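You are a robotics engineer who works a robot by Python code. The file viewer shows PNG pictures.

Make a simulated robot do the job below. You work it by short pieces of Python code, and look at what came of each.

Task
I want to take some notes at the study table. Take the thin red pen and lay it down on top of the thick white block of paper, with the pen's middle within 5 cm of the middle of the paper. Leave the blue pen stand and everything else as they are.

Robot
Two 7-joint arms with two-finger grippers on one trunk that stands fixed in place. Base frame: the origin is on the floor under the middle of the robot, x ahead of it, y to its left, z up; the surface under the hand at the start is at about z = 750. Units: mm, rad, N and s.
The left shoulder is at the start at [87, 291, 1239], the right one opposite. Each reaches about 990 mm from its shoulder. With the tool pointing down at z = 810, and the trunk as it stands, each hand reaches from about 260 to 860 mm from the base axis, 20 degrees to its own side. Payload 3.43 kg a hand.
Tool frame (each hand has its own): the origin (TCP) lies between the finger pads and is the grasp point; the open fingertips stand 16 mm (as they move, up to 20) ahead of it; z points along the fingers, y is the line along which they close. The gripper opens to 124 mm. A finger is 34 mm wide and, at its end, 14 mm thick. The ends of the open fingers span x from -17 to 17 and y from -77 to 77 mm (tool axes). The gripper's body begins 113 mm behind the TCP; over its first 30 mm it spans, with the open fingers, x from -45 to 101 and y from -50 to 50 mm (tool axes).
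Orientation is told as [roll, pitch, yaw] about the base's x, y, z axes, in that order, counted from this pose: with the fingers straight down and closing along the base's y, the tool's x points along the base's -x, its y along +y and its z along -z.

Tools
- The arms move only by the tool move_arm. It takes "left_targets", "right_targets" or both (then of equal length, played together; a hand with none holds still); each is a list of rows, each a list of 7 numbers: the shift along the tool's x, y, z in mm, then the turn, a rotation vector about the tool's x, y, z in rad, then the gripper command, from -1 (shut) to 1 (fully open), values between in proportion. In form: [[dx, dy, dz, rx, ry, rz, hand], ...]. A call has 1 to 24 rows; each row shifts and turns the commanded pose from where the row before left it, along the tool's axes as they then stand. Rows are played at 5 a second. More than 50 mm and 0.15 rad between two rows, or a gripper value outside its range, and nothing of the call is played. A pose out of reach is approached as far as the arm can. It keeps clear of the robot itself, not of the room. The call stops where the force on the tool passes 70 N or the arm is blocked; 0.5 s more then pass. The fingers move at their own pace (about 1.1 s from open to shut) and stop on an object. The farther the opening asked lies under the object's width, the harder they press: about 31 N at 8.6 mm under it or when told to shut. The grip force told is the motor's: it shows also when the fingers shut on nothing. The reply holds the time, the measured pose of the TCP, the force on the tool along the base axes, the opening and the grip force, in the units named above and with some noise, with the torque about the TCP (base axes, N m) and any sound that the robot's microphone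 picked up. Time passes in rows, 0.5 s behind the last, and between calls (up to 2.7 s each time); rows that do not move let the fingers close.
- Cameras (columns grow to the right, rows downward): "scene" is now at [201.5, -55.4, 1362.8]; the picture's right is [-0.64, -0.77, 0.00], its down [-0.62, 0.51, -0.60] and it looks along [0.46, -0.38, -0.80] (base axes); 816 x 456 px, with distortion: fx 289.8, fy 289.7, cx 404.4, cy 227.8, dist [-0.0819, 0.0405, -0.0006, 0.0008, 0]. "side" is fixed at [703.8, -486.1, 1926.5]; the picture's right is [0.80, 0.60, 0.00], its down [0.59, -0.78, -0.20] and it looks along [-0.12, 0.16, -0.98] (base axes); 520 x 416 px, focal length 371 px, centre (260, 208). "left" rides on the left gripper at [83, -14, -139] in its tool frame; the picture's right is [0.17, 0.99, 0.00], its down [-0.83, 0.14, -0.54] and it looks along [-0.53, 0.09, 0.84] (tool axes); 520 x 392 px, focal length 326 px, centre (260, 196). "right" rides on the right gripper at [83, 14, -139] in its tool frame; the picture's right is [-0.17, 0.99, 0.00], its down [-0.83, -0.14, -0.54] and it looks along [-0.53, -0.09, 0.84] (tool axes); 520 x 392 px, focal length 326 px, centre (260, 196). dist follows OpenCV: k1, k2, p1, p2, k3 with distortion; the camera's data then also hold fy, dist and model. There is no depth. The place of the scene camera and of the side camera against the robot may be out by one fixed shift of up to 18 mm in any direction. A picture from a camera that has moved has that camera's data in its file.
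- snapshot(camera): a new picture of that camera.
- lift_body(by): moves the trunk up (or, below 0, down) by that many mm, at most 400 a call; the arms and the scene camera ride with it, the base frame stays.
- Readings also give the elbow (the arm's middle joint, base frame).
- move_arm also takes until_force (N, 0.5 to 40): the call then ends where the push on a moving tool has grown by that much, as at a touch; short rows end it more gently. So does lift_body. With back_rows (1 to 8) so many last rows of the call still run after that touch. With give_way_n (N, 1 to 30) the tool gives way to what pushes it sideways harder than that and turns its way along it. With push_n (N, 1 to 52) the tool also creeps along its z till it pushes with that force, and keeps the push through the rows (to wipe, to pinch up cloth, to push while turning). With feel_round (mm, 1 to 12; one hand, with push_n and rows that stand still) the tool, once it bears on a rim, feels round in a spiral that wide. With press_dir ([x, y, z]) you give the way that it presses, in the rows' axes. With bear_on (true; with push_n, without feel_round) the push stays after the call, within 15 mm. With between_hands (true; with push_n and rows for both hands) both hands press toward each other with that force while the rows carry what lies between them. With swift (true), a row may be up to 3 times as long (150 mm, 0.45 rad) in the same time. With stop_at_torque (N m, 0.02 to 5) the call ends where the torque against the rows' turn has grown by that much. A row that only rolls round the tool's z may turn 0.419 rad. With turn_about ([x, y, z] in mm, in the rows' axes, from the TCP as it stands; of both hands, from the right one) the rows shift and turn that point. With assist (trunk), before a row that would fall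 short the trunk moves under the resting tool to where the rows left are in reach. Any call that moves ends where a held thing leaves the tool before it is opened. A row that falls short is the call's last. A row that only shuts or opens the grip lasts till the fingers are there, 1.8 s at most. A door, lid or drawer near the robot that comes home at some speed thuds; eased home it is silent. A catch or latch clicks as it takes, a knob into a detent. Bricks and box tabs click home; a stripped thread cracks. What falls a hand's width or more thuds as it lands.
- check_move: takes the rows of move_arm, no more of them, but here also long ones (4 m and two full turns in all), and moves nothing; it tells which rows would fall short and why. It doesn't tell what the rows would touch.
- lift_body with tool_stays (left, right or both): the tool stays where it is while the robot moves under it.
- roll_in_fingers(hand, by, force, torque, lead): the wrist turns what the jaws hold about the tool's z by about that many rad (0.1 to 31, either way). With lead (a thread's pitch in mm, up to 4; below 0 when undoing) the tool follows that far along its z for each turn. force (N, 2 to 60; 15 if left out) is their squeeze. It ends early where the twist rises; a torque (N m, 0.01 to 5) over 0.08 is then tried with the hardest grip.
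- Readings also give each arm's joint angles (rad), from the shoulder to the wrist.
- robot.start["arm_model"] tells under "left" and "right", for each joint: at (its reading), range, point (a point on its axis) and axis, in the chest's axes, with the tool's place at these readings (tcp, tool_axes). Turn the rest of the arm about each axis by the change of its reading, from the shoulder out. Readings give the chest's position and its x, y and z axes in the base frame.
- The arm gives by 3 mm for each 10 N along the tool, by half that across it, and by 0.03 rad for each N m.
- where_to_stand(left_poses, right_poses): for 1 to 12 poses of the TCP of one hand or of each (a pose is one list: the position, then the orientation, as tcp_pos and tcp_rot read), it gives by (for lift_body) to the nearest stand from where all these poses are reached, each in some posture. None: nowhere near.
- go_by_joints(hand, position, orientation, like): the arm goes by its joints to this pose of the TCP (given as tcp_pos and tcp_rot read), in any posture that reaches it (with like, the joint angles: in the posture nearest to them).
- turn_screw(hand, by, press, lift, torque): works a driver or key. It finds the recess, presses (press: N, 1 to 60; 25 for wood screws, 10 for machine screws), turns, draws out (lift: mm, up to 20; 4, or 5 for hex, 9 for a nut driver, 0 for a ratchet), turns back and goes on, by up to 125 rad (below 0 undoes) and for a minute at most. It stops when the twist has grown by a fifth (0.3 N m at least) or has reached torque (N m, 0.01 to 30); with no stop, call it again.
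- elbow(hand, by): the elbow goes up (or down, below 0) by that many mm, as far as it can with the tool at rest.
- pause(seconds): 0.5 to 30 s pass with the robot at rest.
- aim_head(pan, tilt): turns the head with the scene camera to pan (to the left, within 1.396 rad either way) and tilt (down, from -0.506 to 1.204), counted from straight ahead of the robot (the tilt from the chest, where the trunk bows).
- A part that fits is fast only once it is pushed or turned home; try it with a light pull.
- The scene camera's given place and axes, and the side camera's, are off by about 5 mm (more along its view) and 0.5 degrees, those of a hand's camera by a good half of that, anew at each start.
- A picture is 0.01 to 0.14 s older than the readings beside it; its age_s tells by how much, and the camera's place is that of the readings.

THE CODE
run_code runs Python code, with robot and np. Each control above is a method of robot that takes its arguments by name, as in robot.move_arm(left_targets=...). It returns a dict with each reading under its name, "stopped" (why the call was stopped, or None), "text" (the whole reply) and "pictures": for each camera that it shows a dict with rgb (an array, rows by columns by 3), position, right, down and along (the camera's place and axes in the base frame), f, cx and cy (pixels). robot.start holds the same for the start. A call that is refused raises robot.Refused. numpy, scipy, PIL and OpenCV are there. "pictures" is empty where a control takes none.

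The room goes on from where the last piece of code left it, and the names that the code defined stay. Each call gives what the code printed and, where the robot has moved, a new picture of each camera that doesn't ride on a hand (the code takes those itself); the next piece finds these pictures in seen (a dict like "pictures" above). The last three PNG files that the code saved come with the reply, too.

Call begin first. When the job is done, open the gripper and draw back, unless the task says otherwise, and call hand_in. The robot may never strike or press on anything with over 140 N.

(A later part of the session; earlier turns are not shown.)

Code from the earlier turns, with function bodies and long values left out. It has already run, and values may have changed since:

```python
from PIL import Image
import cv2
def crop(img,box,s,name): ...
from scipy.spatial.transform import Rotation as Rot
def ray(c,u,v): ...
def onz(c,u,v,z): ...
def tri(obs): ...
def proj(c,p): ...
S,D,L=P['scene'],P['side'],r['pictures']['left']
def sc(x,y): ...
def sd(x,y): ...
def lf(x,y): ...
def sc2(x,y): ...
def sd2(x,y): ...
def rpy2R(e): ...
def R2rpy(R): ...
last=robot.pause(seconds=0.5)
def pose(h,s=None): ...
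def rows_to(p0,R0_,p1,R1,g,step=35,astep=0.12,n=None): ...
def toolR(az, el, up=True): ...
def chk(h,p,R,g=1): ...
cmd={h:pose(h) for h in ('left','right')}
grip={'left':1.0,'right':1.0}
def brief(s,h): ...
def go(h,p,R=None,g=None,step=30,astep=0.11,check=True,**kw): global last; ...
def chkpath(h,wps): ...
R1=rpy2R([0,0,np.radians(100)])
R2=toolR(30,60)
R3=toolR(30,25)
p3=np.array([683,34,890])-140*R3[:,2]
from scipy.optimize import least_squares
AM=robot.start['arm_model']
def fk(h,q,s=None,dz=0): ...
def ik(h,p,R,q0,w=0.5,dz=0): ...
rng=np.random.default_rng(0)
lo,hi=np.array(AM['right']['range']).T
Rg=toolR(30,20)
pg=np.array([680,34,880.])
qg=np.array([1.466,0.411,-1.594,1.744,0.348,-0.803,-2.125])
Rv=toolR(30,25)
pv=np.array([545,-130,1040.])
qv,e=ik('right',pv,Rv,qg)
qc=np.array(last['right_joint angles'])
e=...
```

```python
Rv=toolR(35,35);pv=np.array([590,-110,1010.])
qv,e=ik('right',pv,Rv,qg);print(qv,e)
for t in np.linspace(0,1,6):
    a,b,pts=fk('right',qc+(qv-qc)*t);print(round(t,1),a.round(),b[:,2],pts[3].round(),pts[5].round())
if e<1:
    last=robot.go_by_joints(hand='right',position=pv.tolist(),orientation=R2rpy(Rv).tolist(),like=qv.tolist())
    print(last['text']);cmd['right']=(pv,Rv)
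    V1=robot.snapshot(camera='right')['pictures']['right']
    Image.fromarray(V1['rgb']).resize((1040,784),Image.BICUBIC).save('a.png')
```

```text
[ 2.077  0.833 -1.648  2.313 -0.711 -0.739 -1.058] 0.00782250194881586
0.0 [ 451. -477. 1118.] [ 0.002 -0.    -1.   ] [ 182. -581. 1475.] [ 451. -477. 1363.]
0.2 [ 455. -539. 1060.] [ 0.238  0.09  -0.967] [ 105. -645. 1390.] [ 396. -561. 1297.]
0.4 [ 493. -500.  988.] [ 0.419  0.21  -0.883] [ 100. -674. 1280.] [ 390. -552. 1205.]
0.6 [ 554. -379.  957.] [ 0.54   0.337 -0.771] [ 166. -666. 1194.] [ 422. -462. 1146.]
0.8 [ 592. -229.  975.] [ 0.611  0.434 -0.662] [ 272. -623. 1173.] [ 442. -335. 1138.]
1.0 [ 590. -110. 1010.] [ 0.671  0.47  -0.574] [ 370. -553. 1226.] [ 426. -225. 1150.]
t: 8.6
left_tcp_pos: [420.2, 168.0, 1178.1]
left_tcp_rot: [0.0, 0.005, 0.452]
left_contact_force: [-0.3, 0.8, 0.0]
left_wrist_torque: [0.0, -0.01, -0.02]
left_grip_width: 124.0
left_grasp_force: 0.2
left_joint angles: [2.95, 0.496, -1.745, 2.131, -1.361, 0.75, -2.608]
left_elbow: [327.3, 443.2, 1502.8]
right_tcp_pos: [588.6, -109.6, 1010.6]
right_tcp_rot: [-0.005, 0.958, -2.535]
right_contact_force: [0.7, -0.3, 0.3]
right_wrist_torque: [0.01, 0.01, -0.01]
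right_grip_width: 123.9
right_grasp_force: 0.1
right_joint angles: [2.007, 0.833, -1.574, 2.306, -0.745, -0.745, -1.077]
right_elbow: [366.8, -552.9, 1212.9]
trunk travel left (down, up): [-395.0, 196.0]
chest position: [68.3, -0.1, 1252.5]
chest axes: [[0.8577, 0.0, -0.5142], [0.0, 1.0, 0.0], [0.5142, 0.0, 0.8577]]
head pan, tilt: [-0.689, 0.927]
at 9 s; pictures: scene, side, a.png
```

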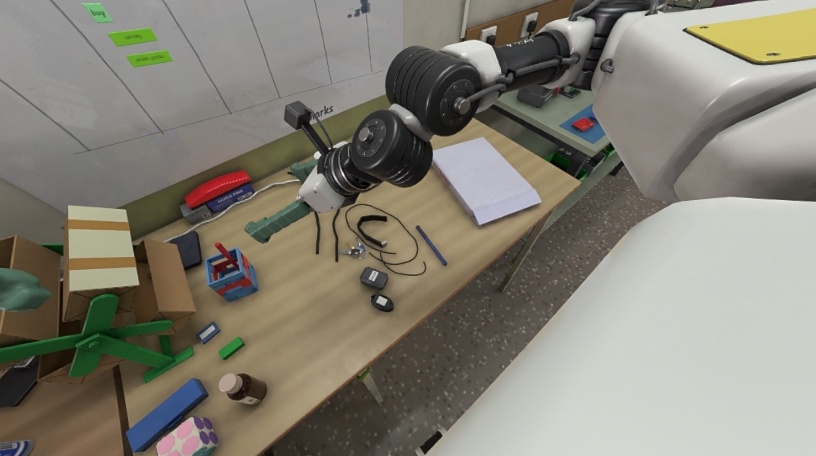

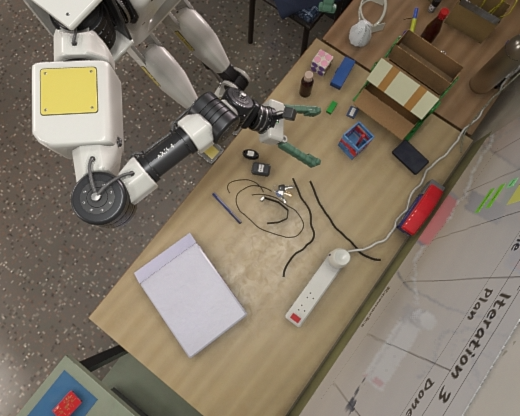

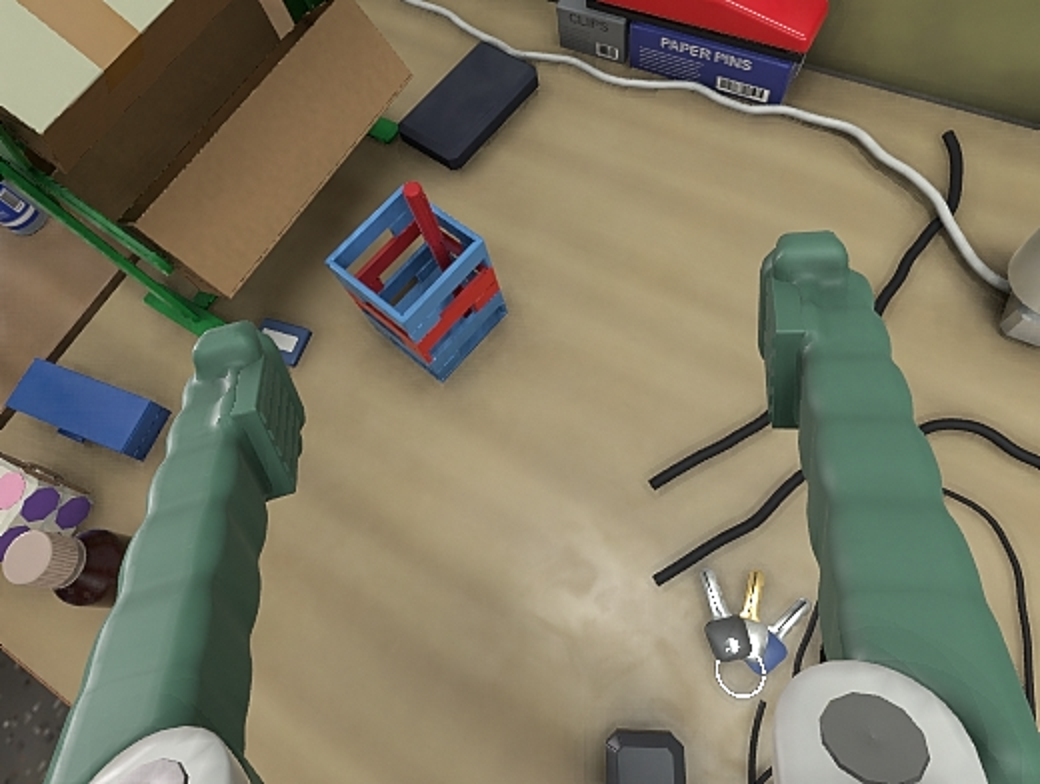

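```python
print('box corner near',tri([(V1,115,148.5),(S,194,311),(L,351,185)]))
print('box corner far',tri([(V1,205,37.5),(L,316,263)]))
go('right',[625,0,960],toolR(15,25))
V2=robot.snapshot(camera='right')['pictures']['right']
Image.fromarray(V2['rgb']).resize((1040,784),Image.BICUBIC).save('a.png')
go('right',[655,-40,950],toolR(58,25))
V3=robot.snapshot(camera='right')['pictures']['right']
Image.fromarray(V3['rgb']).resize((1040,784),Image.BICUBIC).save('b.png')
```

```text
box corner near (array([607.921, 130.116, 839.752]), [1.5, 2.8, 3.8])
box corner far (array([787.515, 108.421, 856.732]), [0.9, 0.9])
right t 10.1 stop None pos [626.3, 1.3, 959.5] rot [0.002, 1.139, -2.876] F [-0.2, -0.8, 0.1] w 123.9 gf 0.1 q [1.819, 0.318, -1.602, 2.028, -0.897, -1.405, -0.73] elbow [447.2, -380.4, 1127.6]
right t 12.2 stop None pos [653.4, -38.5, 948.1] rot [0.007, 1.129, -2.12] F [0.4, -0.2, 0.0] w 123.9 gf 0.0 q [2.26, 0.592, -2.339, 1.871, 0.257, -0.202, -1.557] elbow [418.8, -484.8, 1265.8]
at 12 s; pictures: scene, side, a.png, b.png
```

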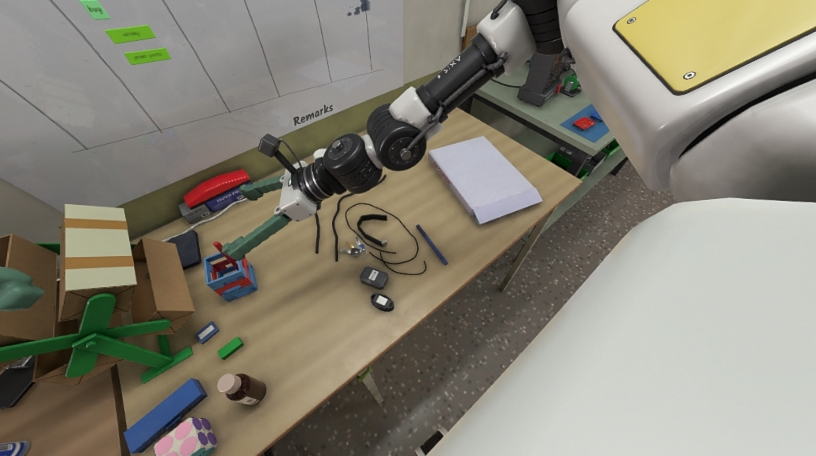

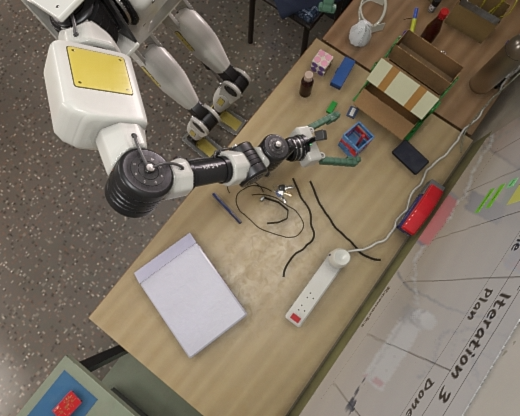

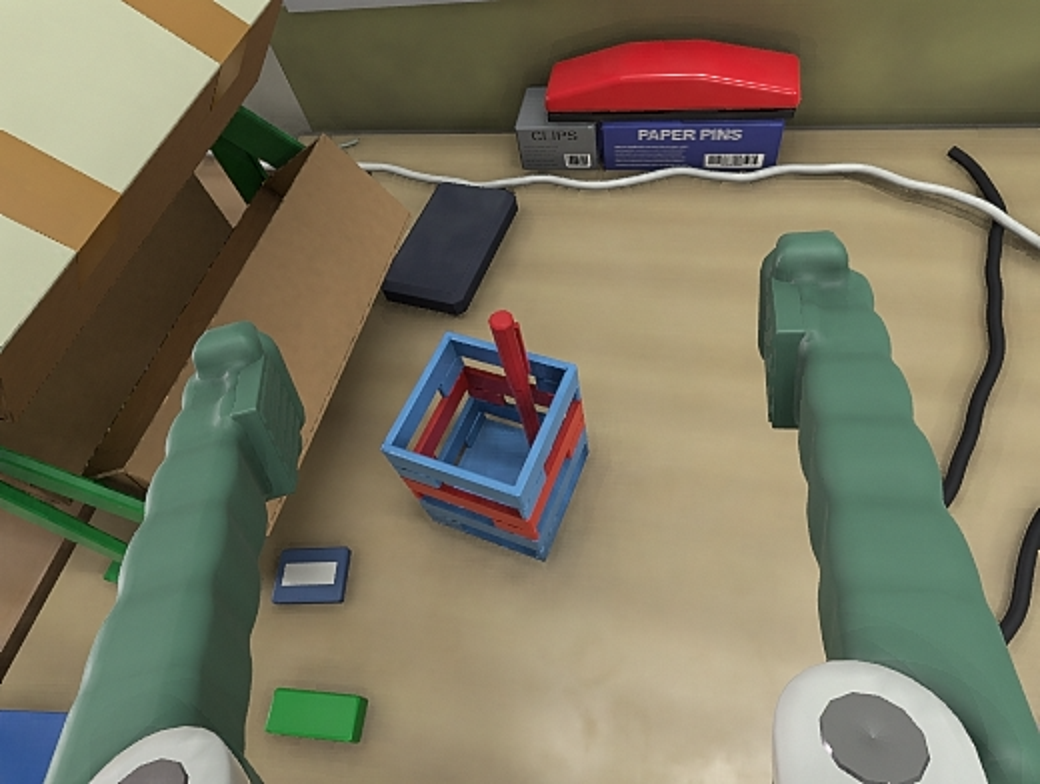

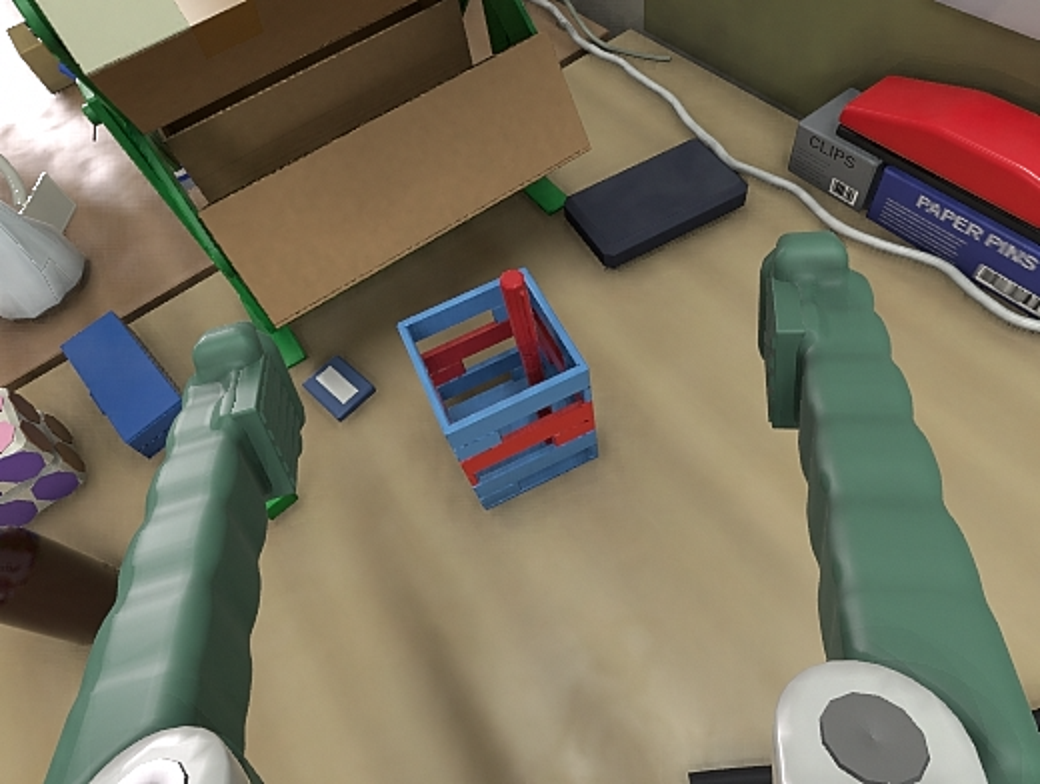

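```python
crop(V1['rgb'],(160,80,270,200),8,'a.png')
crop(V2['rgb'],(185,145,305,285),7,'b.png')
crop(V3['rgb'],(190,120,310,260),7,'c.png')
```

```text
at 12 s; pictures: a.png, b.png, c.png
```

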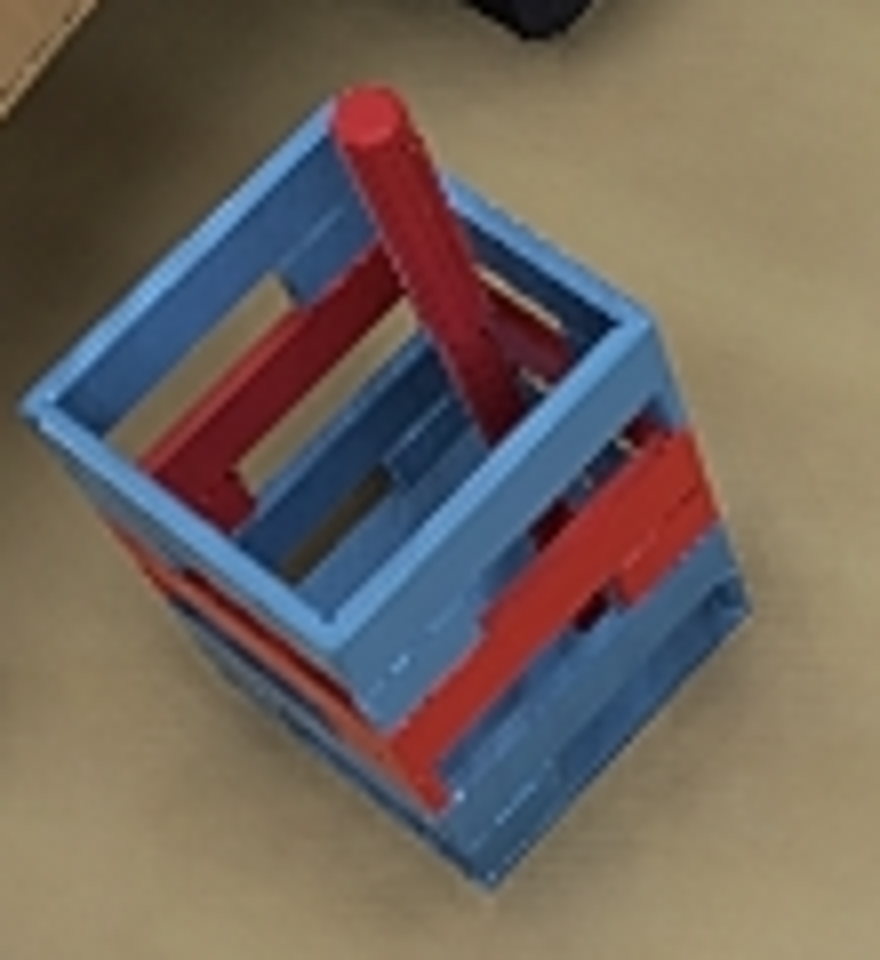

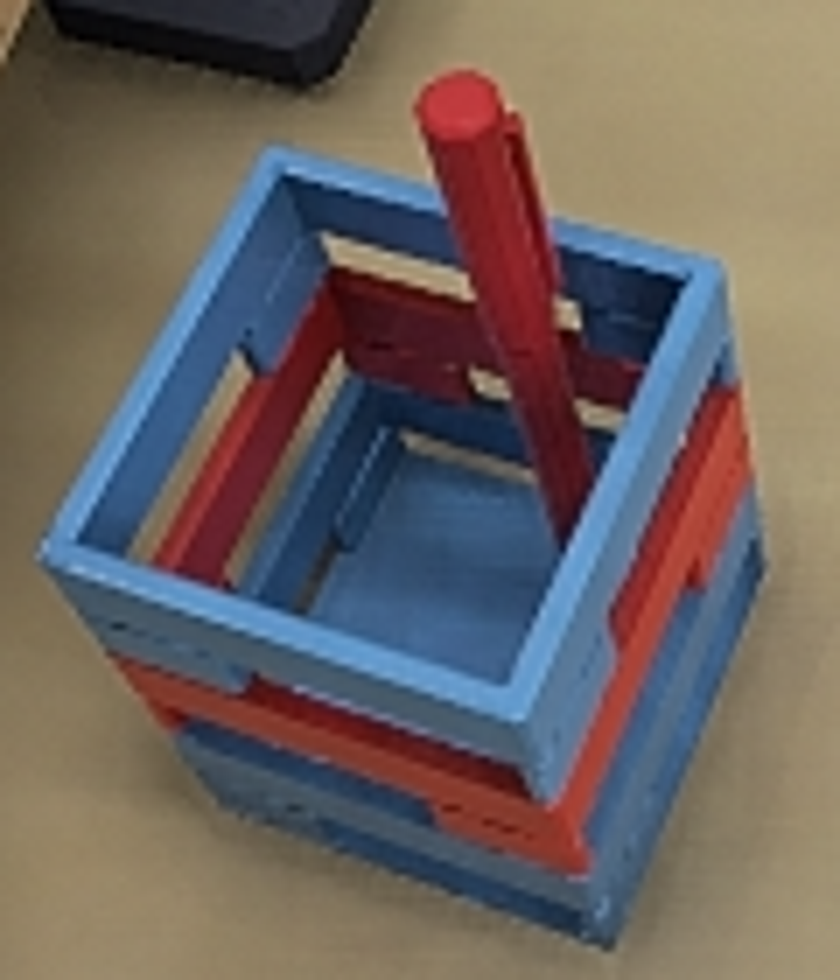

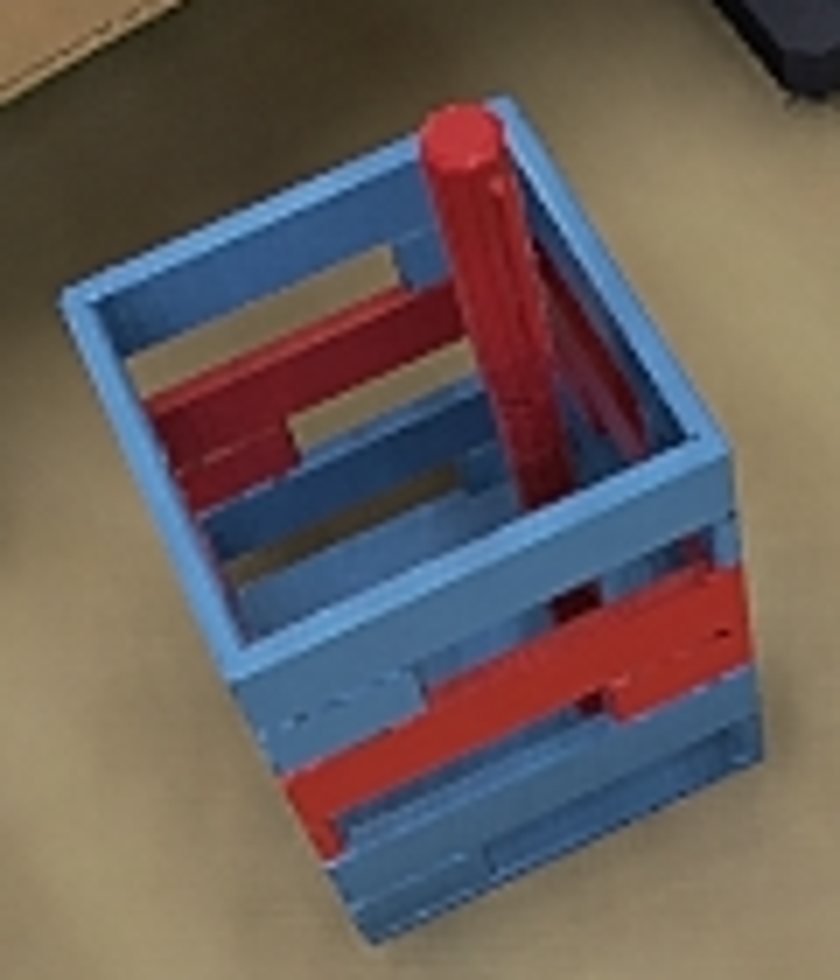

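```python
def v1(x,y): return (V1,160+x/8-.5,80+y/8-.5)
def v2(x,y): return (V2,185+x/7-.5,145+y/7-.5)
def v3(x,y): return (V3,190+x/7-.5,120+y/7-.5)
def l0(x,y): return (L,250+x/8-.5,150+y/8-.5)
top,e=tri([v1(369,115),v2(459,106),v3(461,137)]);print('top',top,e)
print('top+left',tri([v1(369,115),v2(459,106),v3(461,137),l0(314,652)]))
print('clip top',tri([v2(515,120),v3(498,184)]))
for n,o in (('near right',[v1(330,645),v2(524,722),v3(228,680),l0(312,325)]),('near left',[v1(20,410),v2(38,556),v3(60,298),l0(585,412)]),('far right',[v1(652,317),v2(722,262),v3(733,450),l0(187,556)]),('far left',[v2(270,146),v3(510,93),l0(455,642)]),('base near right',[v1(490,892),v2(612,950),v3(372,946),l0(287,140)])):
    print(n,tri(o[:-1]),tri(o))
def plane(a,b):
    n=np.cross(ray(*a)[1],ray(*b)[1]);return n/np.linalg.norm(n)
N=np.array([plane(v1(369,115),v1(550,527)),plane(v2(459,106),v2(569,485)),plane(v3(461,137),v3(577,603)),plane(l0(314,652),l0(293,430))])
for NN in (N[:3],N):
    u,s,vt=np.linalg.svd(NN);ax=vt[-1]*np.sign(vt[-1][2]);print(ax,s,np.degrees(np.arccos(ax[2])))
print('diam',12/326*((top-V2['position'])@V2['along']))
```

```text
top [691.942  31.241 895.28 ] [0.5, 0.1, 0.5]
top+left (array([690.125,  29.55 , 895.803]), [1.0, 1.7, 2.1, 4.7])
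clip top (array([692.196,  25.117, 893.143]), [0.0, 0.0])
near right (array([639.691,  21.275, 845.982]), [0.1, 0.4, 0.4]) (array([639.327,  21.495, 843.166]), [1.6, 1.1, 1.8, 4.2])
near left (array([653.736,  88.5  , 844.5  ]), [1.0, 0.5, 0.5]) (array([652.848,  88.316, 842.658]), [0.9, 2.2, 2.2, 5.2])
far right (array([706.916,   7.585, 844.943]), [0.8, 0.3, 0.5]) (array([705.595,   6.31 , 845.154]), [1.1, 1.7, 1.8, 4.2])
far left (array([721.525,  74.575, 845.221]), [0.5, 0.5]) (array([720.253,  73.822, 844.255]), [1.3, 2.2, 3.5])
base near right (array([640.306,  21.728, 755.627]), [0.8, 0.4, 0.8]) (array([640.137,  21.942, 752.016]), [1.0, 1.4, 2.0, 3.9])
[-0.001  0.003  1.   ] [1.659 0.498 0.008] 0.20362645370367058
[-0.008 -0.006  1.   ] [1.885 0.669 0.012] 0.5701653714419123
diam 9.45828190194311
at 12 s; pictures: none, as the robot has not moved
```

```python
Rg=toolR(62,12)
G=np.array([692,31.2,876.])
pg=G-11*Rg[:,2]
q,e=ik('right',pg,Rg,np.array(last['right_joint angles']));print(q,e,fk('right',q)[2].round())
pre=pg-60*Rg[:,2]
print(chkpath('right',[(pre,Rg),(pg,Rg),(pg+[0,0,130],Rg)]))
go('right',pre+[0,0,10],Rg,g=-0.35,step=15,astep=0.06)
last=robot.move_arm(right_targets=[[0,0,0,0,0,0,-0.35]]*2);brief(last,'right')
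V4=robot.snapshot(camera='right')['pictures']['right']
def show(c,name,pts=(),s=2,box=None):
    box=box or (0,0,c['rgb'].shape[1],c['rgb'].shape[0])
    im=Image.fromarray(c['rgb']).crop(box);im=np.array(im.resize((int(im.width*s),int(im.height*s)),Image.BICUBIC))
    for p in pts:
        u=(proj(c,p)+.5-box[:2])*s;cv2.circle(im,(int(round(u[0])),int(round(u[1]))),3,(255,255,0),-1)
    Image.fromarray(im).save(name)
p,R=pose('right')
show(V4,'a.png',[top,G,p,p+20*R[:,2]])
```

```text
[ 1.913  0.415 -2.275  1.466  0.589 -0.015 -1.681] 0.0016434667136160349 [[  88. -216. 1238.]
 [  88. -291. 1238.]
 [ 191. -337. 1217.]
 [ 438. -424. 1145.]
 [ 539. -260.  946.]
 [ 574. -190.  929.]
 [ 600. -142.  918.]]
every row is in reach
right t 13.3 stop None pos [658.3, -31.8, 900.6] rot [0.01, 1.36, -2.051] F [0.2, -0.5, -1.1] w 39.9 gf 0.0 q [1.871, 0.632, -2.117, 1.662, 0.45, 0.028, -1.838] elbow [397.7, -496.4, 1146.5]
right t 13.8 stop None pos [657.7, -29.6, 899.3] rot [0.006, 1.359, -2.053] F [-0.7, 0.6, -0.2] w 39.9 gf 0.1 q [1.871, 0.632, -2.117, 1.662, 0.45, 0.024, -1.838] elbow [400.1, -495.5, 1143.4]
at 14 s; pictures: scene, side, a.png
```

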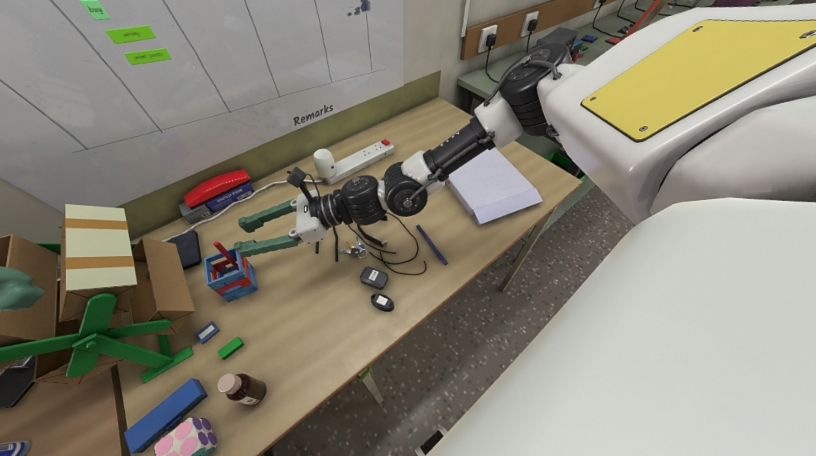

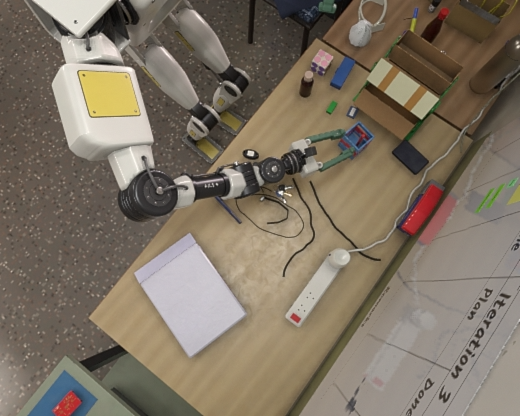

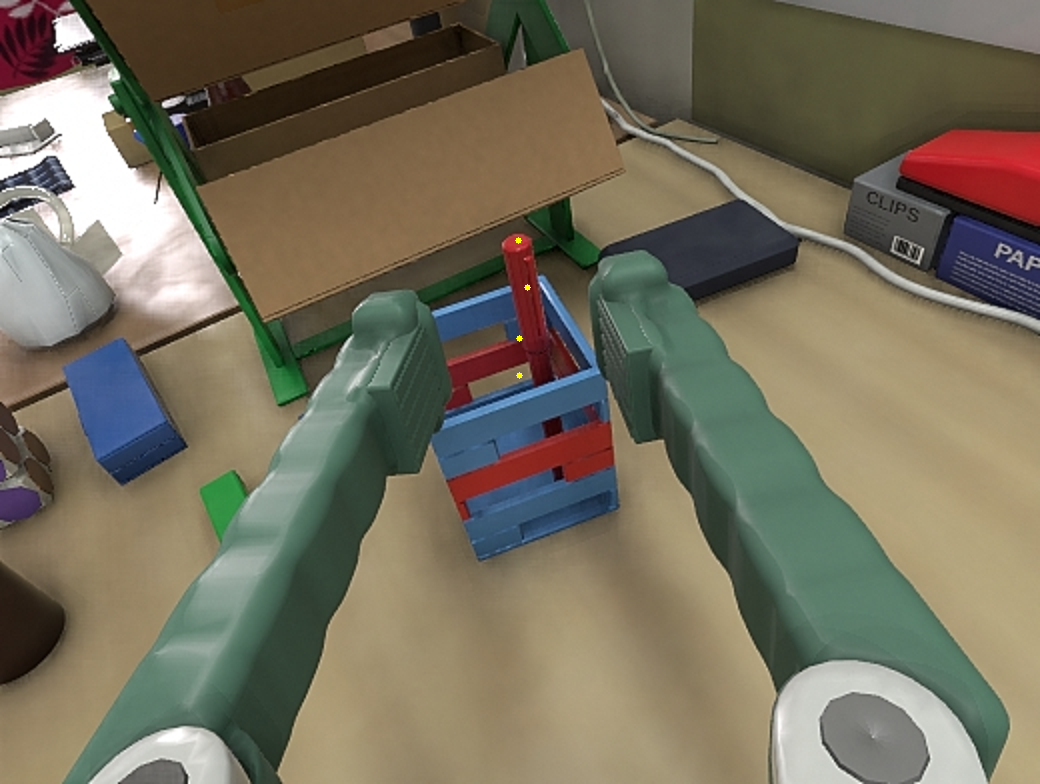

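```python
def hold(h,g,n=3):
    global last
    last=robot.move_arm(**{h+'_targets':[[0,0,0,0,0,0,g]]*n});grip[h]=g;brief(last,h)
def snap(cam='right'): return robot.snapshot(camera=cam)['pictures'][cam]
p,R=pose('right')
def padpts(w): return [p+R@np.array([x,y,z]) for y in (-w/2,w/2) for x in (-17,0,17) for z in (-20,0,20)]
show(V4,'a.png',padpts(40),s=5,box=(160,100,360,260))
hold('right',-0.83,4)
V5=snap();p,R=pose('right')
show(V5,'b.png',padpts(last['right_grip_width']),s=6,box=(190,100,340,260))
hold('right',-0.4,3)
```

```text
right t 15.2 stop None pos [657.6, -29.5, 899.4] rot [0.006, 1.359, -2.053] F [0.0, 0.0, -0.1] w 10.9 gf 0.0 q [1.871, 0.632, -2.117, 1.662, 0.45, 0.024, -1.838] elbow [400.1, -495.5, 1143.4]
right t 16.4 stop None pos [657.6, -29.5, 899.3] rot [0.006, 1.359, -2.053] F [0.8, -0.4, -0.6] w 36.9 gf 0.1 q [1.871, 0.632, -2.117, 1.662, 0.45, 0.024, -1.838] elbow [400.1, -495.5, 1143.4]
at 16 s; pictures: scene, side, a.png, b.png
```

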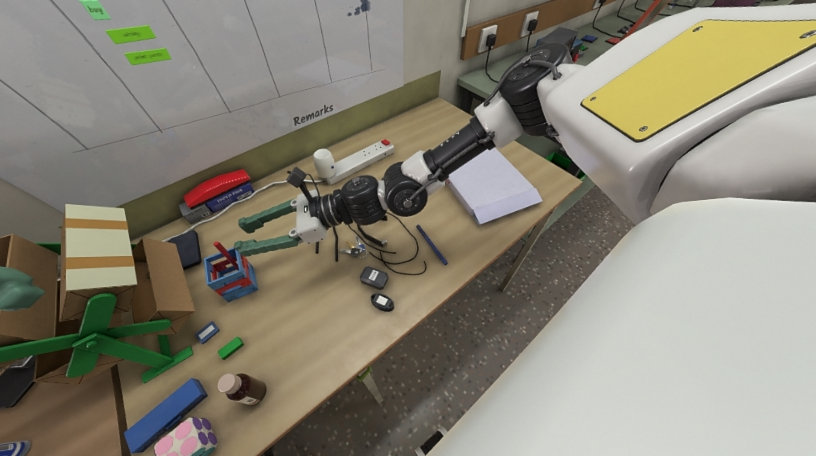

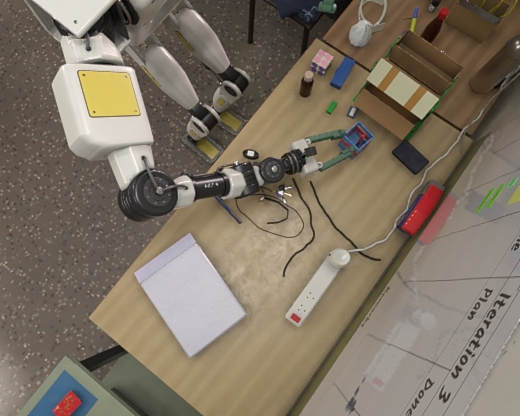

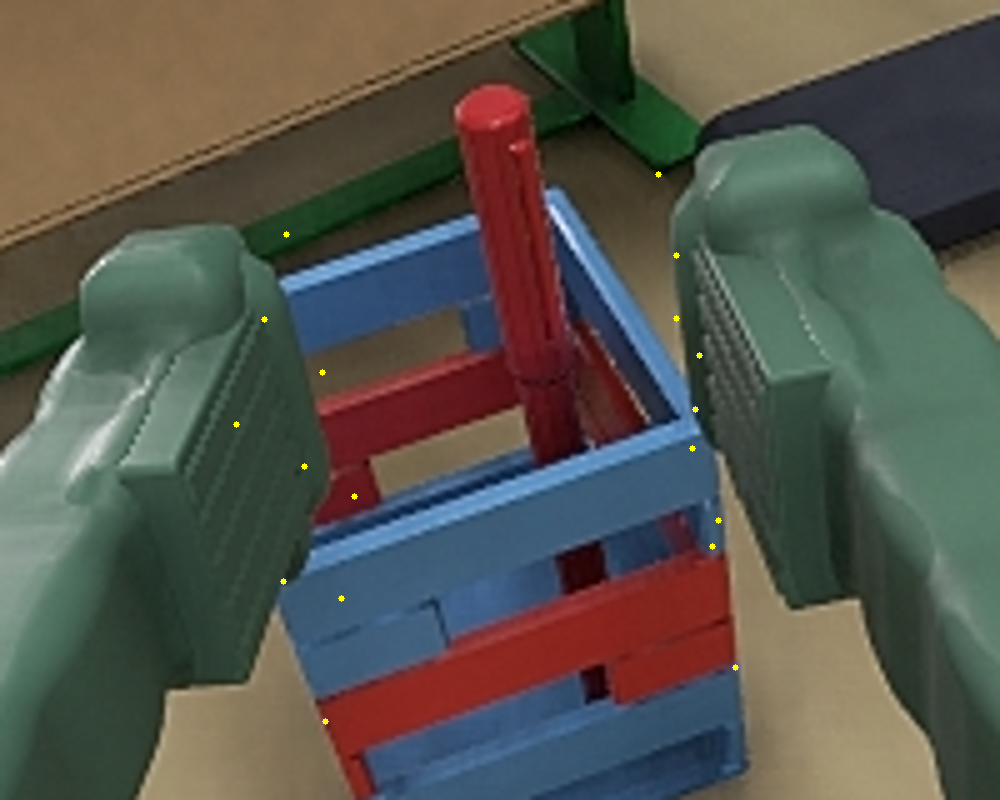

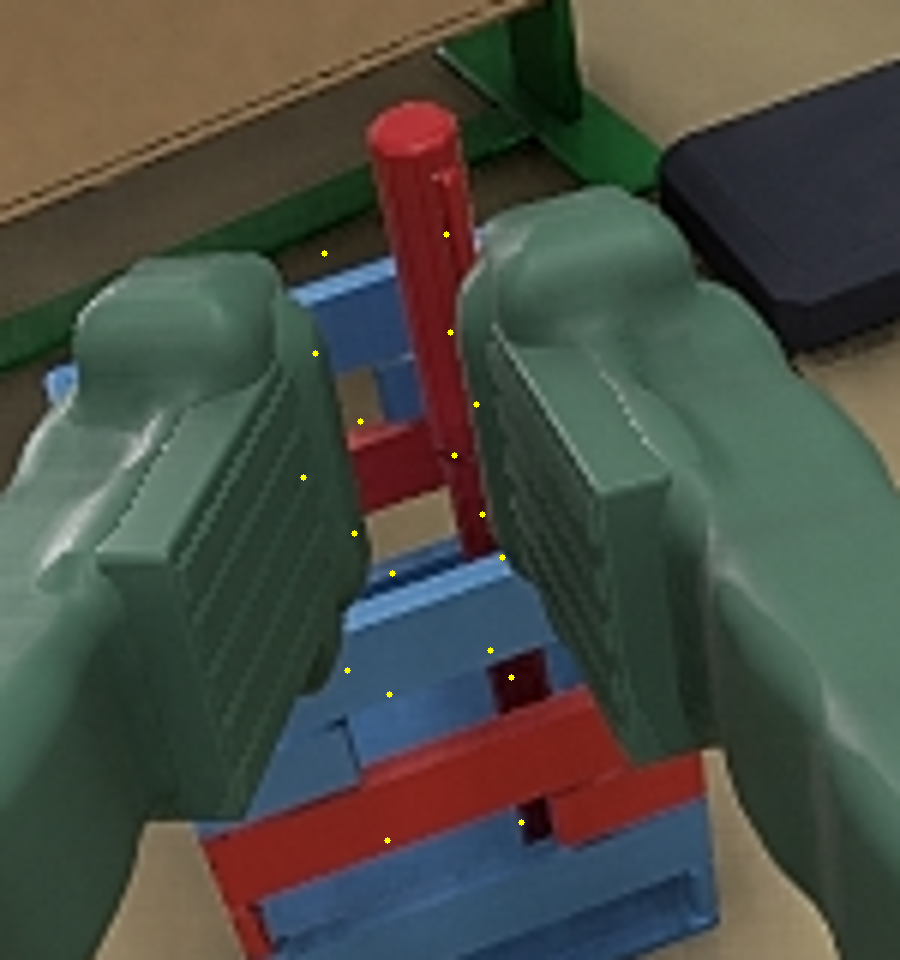

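```python
def mirror(c,ul,ur,p,R):
    o1,d1=ray(c,*ul);o2,d2=ray(c,*ur);M=np.diag([1,-1,1.])
    o1=M@R.T@(o1-p);d1=M@R.T@d1;o2=R.T@(o2-p);d2=R.T@d2
    A=np.zeros((3,3));b=np.zeros(3)
    for o,d in((o1,d1),(o2,d2)):
        Q=np.eye(3)-np.outer(d,d);A+=Q;b+=Q@o
    x=np.linalg.solve(A,b);return x.round(1),round(float(np.linalg.norm(np.cross(x-o1,d1))),2)
f4=lambda x,y:(160+x/5-.5,100+y/5-.5)
f5=lambda x,y:(190+x/6-.5,100+y/6-.5)
print('w40')
for n,a,b in (('rear top inner',(180,472),(770,385)),('rear top outer',(122,470),(830,374)),('rear bottom inner',(247,680),(790,608)),('front top inner',(255,305),(697,240))):
    print(n,mirror(V4,f4(*a),f4(*b),p,R))
print('w11')
for n,a,b in (('rear top inner',(168,562),(602,492)),('rear top outer',(100,558),(670,478)),('rear bottom inner',(243,817),(637,765)),('front top inner',(282,360),(493,325))):
    print(n,mirror(V5,f5(*a),f5(*b),p,R))
crop(seen['scene']['rgb'],(195,175,335,305),7,'a.png')
crop(seen['side']['rgb'],(290,110,390,180),10,'b.png')
```

```text
w40
rear top inner (array([ 13.3,  25.8, -20.6]), 0.01)
rear top outer (array([ 13.9,  30.8, -20.4]), 0.35)
rear bottom inner (array([-10.2,  25.7, -21. ]), 0.06)
front top inner (array([13.7, 22.8,  9.8]), 0.18)
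w11
rear top inner (array([ 14.9,  15.3, -24.9]), 0.22)
rear top outer (array([ 15.4,  20. , -24.7]), 0.13)
rear bottom inner (array([ -8.9,  15.1, -24.8]), 0.03)
front top inner (array([15.1,  8.8,  4. ]), 0.1)
at 16 s; pictures: a.png, b.png
```

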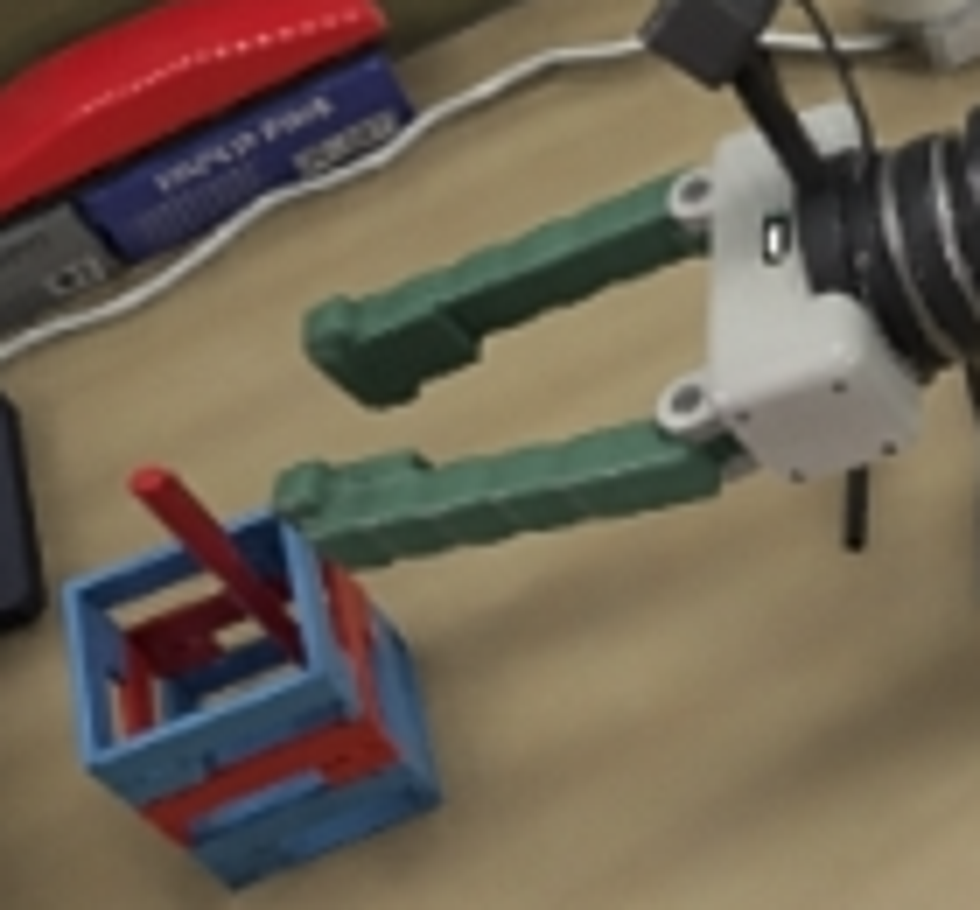

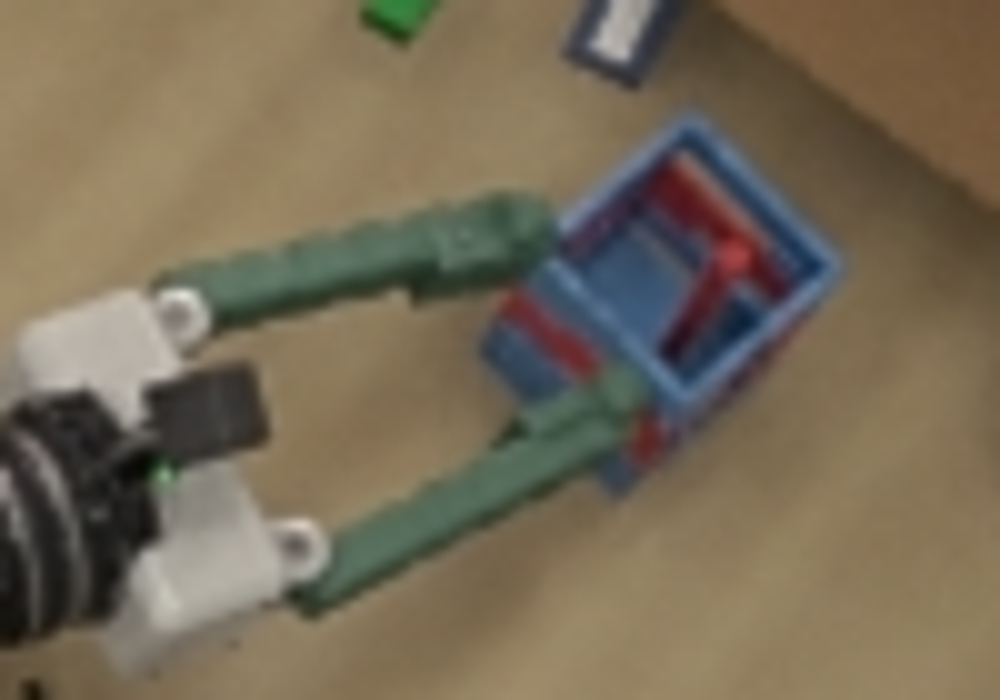

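```python
top,e=tri([v1(369,115),v2(459,106),v3(461,137),(V4,*f4(492,108))]);print(top,e)
Rg=toolR(64,9)
G=np.array([top[0],top[1],873.])
pg=G-6.5*Rg[:,2]
go('right',pg-28*Rg[:,2],Rg,step=8,astep=0.03)
hold('right',-0.4,2)
V6=snap();p,R=pose('right')
print('pen in tool',R.T@(G-p))
show(V6,'a.png',[top,G,p+6.5*R[:,2]],s=5,box=(160,80,360,260))
```

```text
[691.936  31.485 894.731] [0.3, 0.4, 0.7, 0.8]
right t 18.1 stop None pos [676.9, 1.6, 879.1] rot [0.023, 1.412, -2.003] F [-0.7, -0.7, 0.4] w 36.9 gf 0.1 q [1.784, 0.522, -2.075, 1.475, 0.503, 0.126, -1.826] elbow [408.7, -458.1, 1110.3]
right t 18.5 stop None pos [677.0, 1.5, 879.1] rot [0.026, 1.414, -2.002] F [-0.2, 0.1, -0.7] w 36.9 gf 0.0 q [1.784, 0.522, -2.075, 1.475, 0.503, 0.124, -1.826] elbow [408.7, -458.1, 1110.3]
pen in tool [-0.797  0.152 34.04 ]
at 19 s; pictures: scene, side, a.png
```

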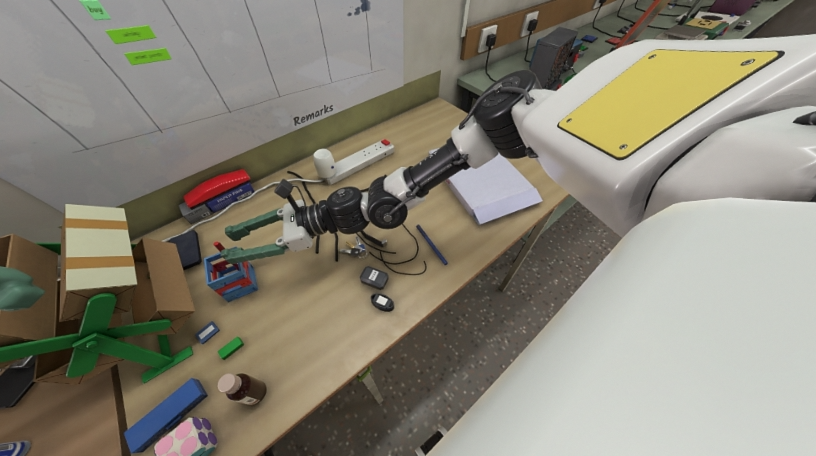

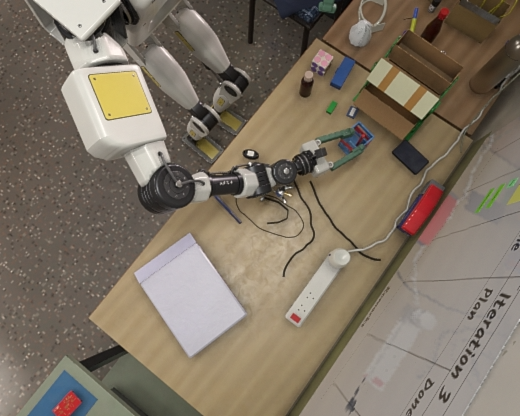

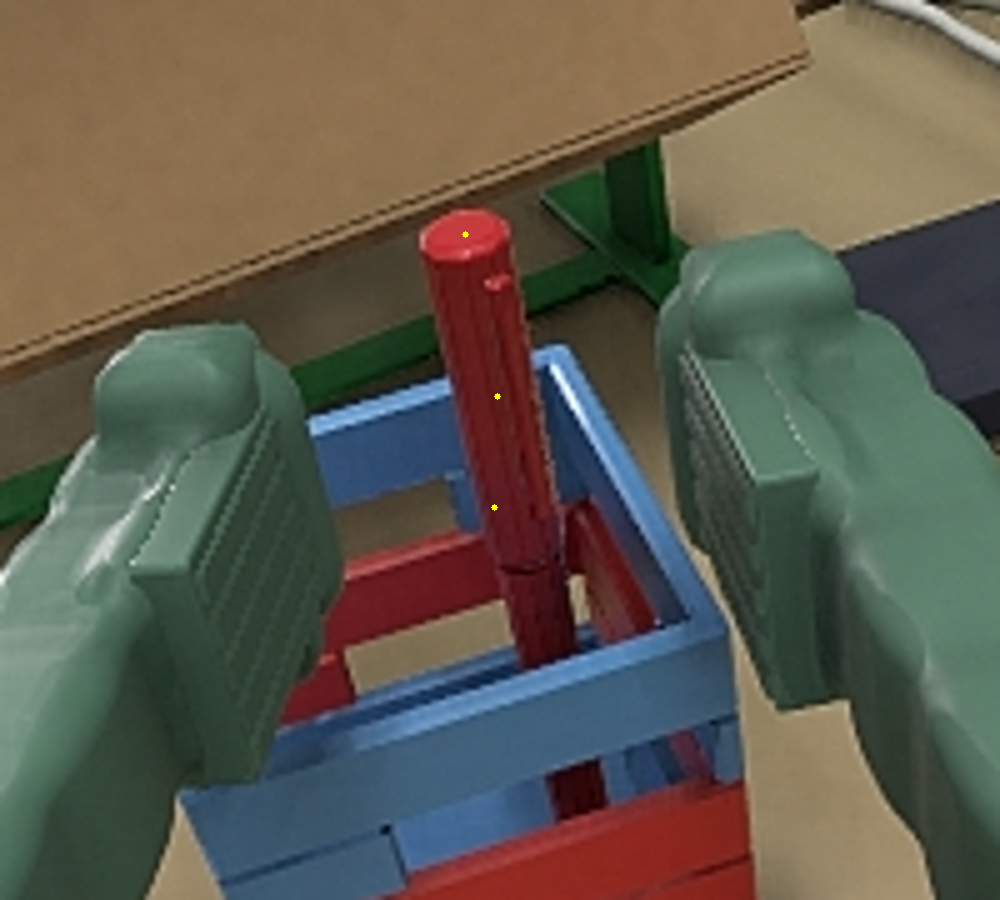

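```python
pg=G-5*Rg[:,2]+[0,0,-0.5]
go('right',pg,Rg,step=5)
hold('right',-0.7,3)
V7=snap();p,R=pose('right')
print('pen in tool',R.T@(G-p))
show(V7,'a.png',[top,G],s=5,box=(160,80,360,260))
```

```text
right t 20.1 stop None pos [690.1, 27.9, 872.5] rot [0.025, 1.414, -2.003] F [0.1, 0.0, -0.1] w 36.9 gf 0.1 q [1.761, 0.452, -2.049, 1.396, 0.487, 0.126, -1.81] elbow [416.6, -434.9, 1100.3]
right t 21.3 stop None pos [690.1, 27.9, 872.8] rot [0.025, 1.414, -2.003] F [0.9, 0.3, -0.4] w 18.9 gf 0.0 q [1.763, 0.452, -2.049, 1.396, 0.487, 0.126, -1.81] elbow [416.6, -434.9, 1100.3]
pen in tool [0.826 0.067 3.947]
at 21 s; pictures: scene, side, a.png
```

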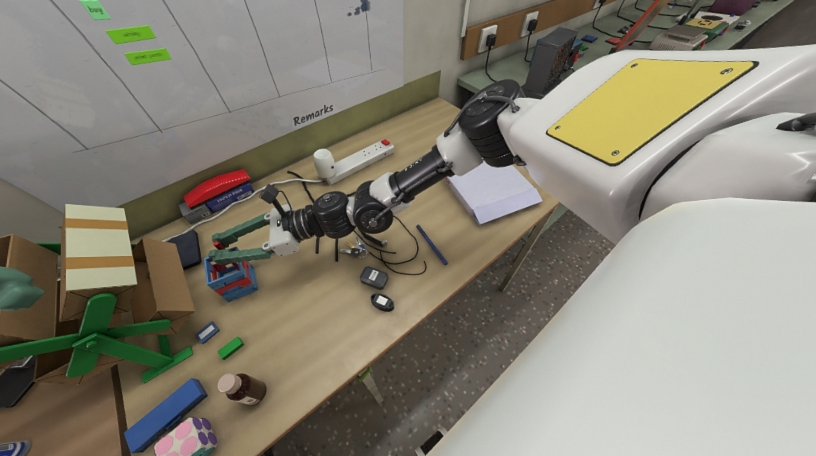

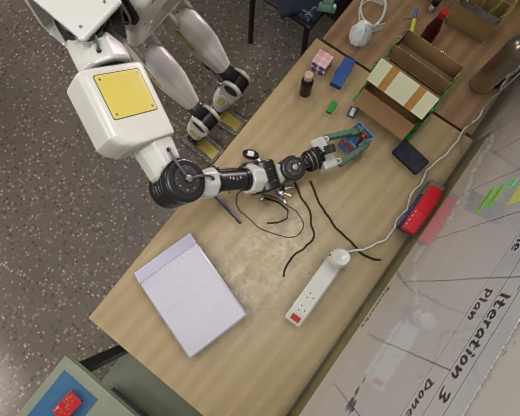

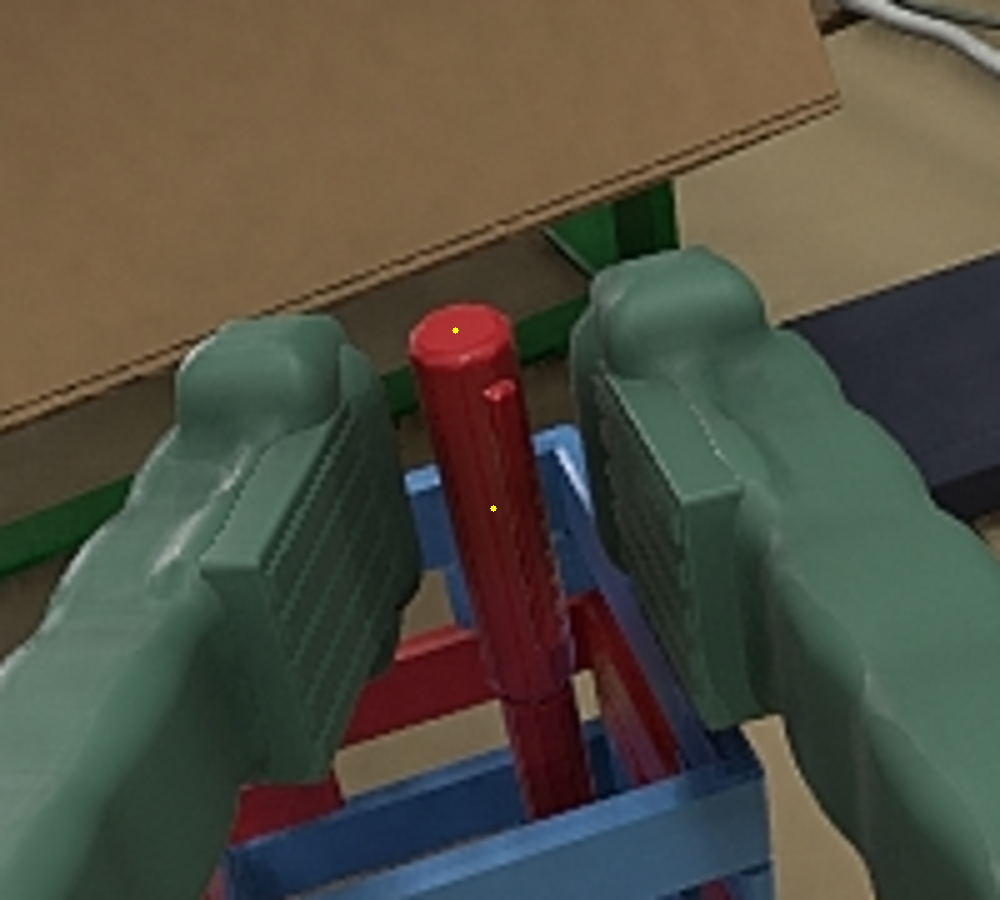

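```python
last=robot.move_arm(right_targets=[[0,0,0,0,0,0,g] for g in (-0.77,-0.84,-0.9,-0.96,-1,-1)]);grip['right']=-1
print(last['text'])
V8=snap();p,R=pose('right')
show(V8,'a.png',[top,G],s=5,box=(160,80,360,260))
```

```text
t: 27.9
left_tcp_pos: [420.1, 168.0, 1178.5]
left_tcp_rot: [0.0, 0.005, 0.452]
left_contact_force: [-0.2, -0.4, 0.8]
left_mean force: [0.04, -0.09, 0.04]
left_wrist_torque: [0.04, 0.0, 0.02]
left_grip_width: 124.0
left_grasp_force: 0.0
left_joint angles: [2.962, 0.496, -1.744, 2.126, -1.367, 0.759, -2.615]
left_elbow: [323.8, 445.6, 1499.2]
right_tcp_pos: [690.2, 27.9, 872.8]
right_tcp_rot: [0.025, 1.414, -2.003]
right_contact_force: [0.5, -0.3, 0.0]
right_mean force: [-0.01, -0.01, 0.03]
right_wrist_torque: [0.03, 0.0, 0.02]
right_grip_width: 8.3
right_grasp_force: 16.6
right_joint angles: [1.763, 0.452, -2.049, 1.396, 0.487, 0.126, -1.81]
right_elbow: [416.6, -434.9, 1100.3]
right joints allow a turn about the tool's z of: [6.109, -1.396]
trunk travel left (down, up): [-395.0, 196.0]
chest position: [70.7, 0.3, 1248.9]
chest axes: [[0.8557, 0.0, -0.5175], [0.0, 1.0, 0.0], [0.5175, 0.0, 0.8557]]
head pan, tilt: [-0.689, 0.927]
at 28 s; pictures: scene, side, a.png
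```

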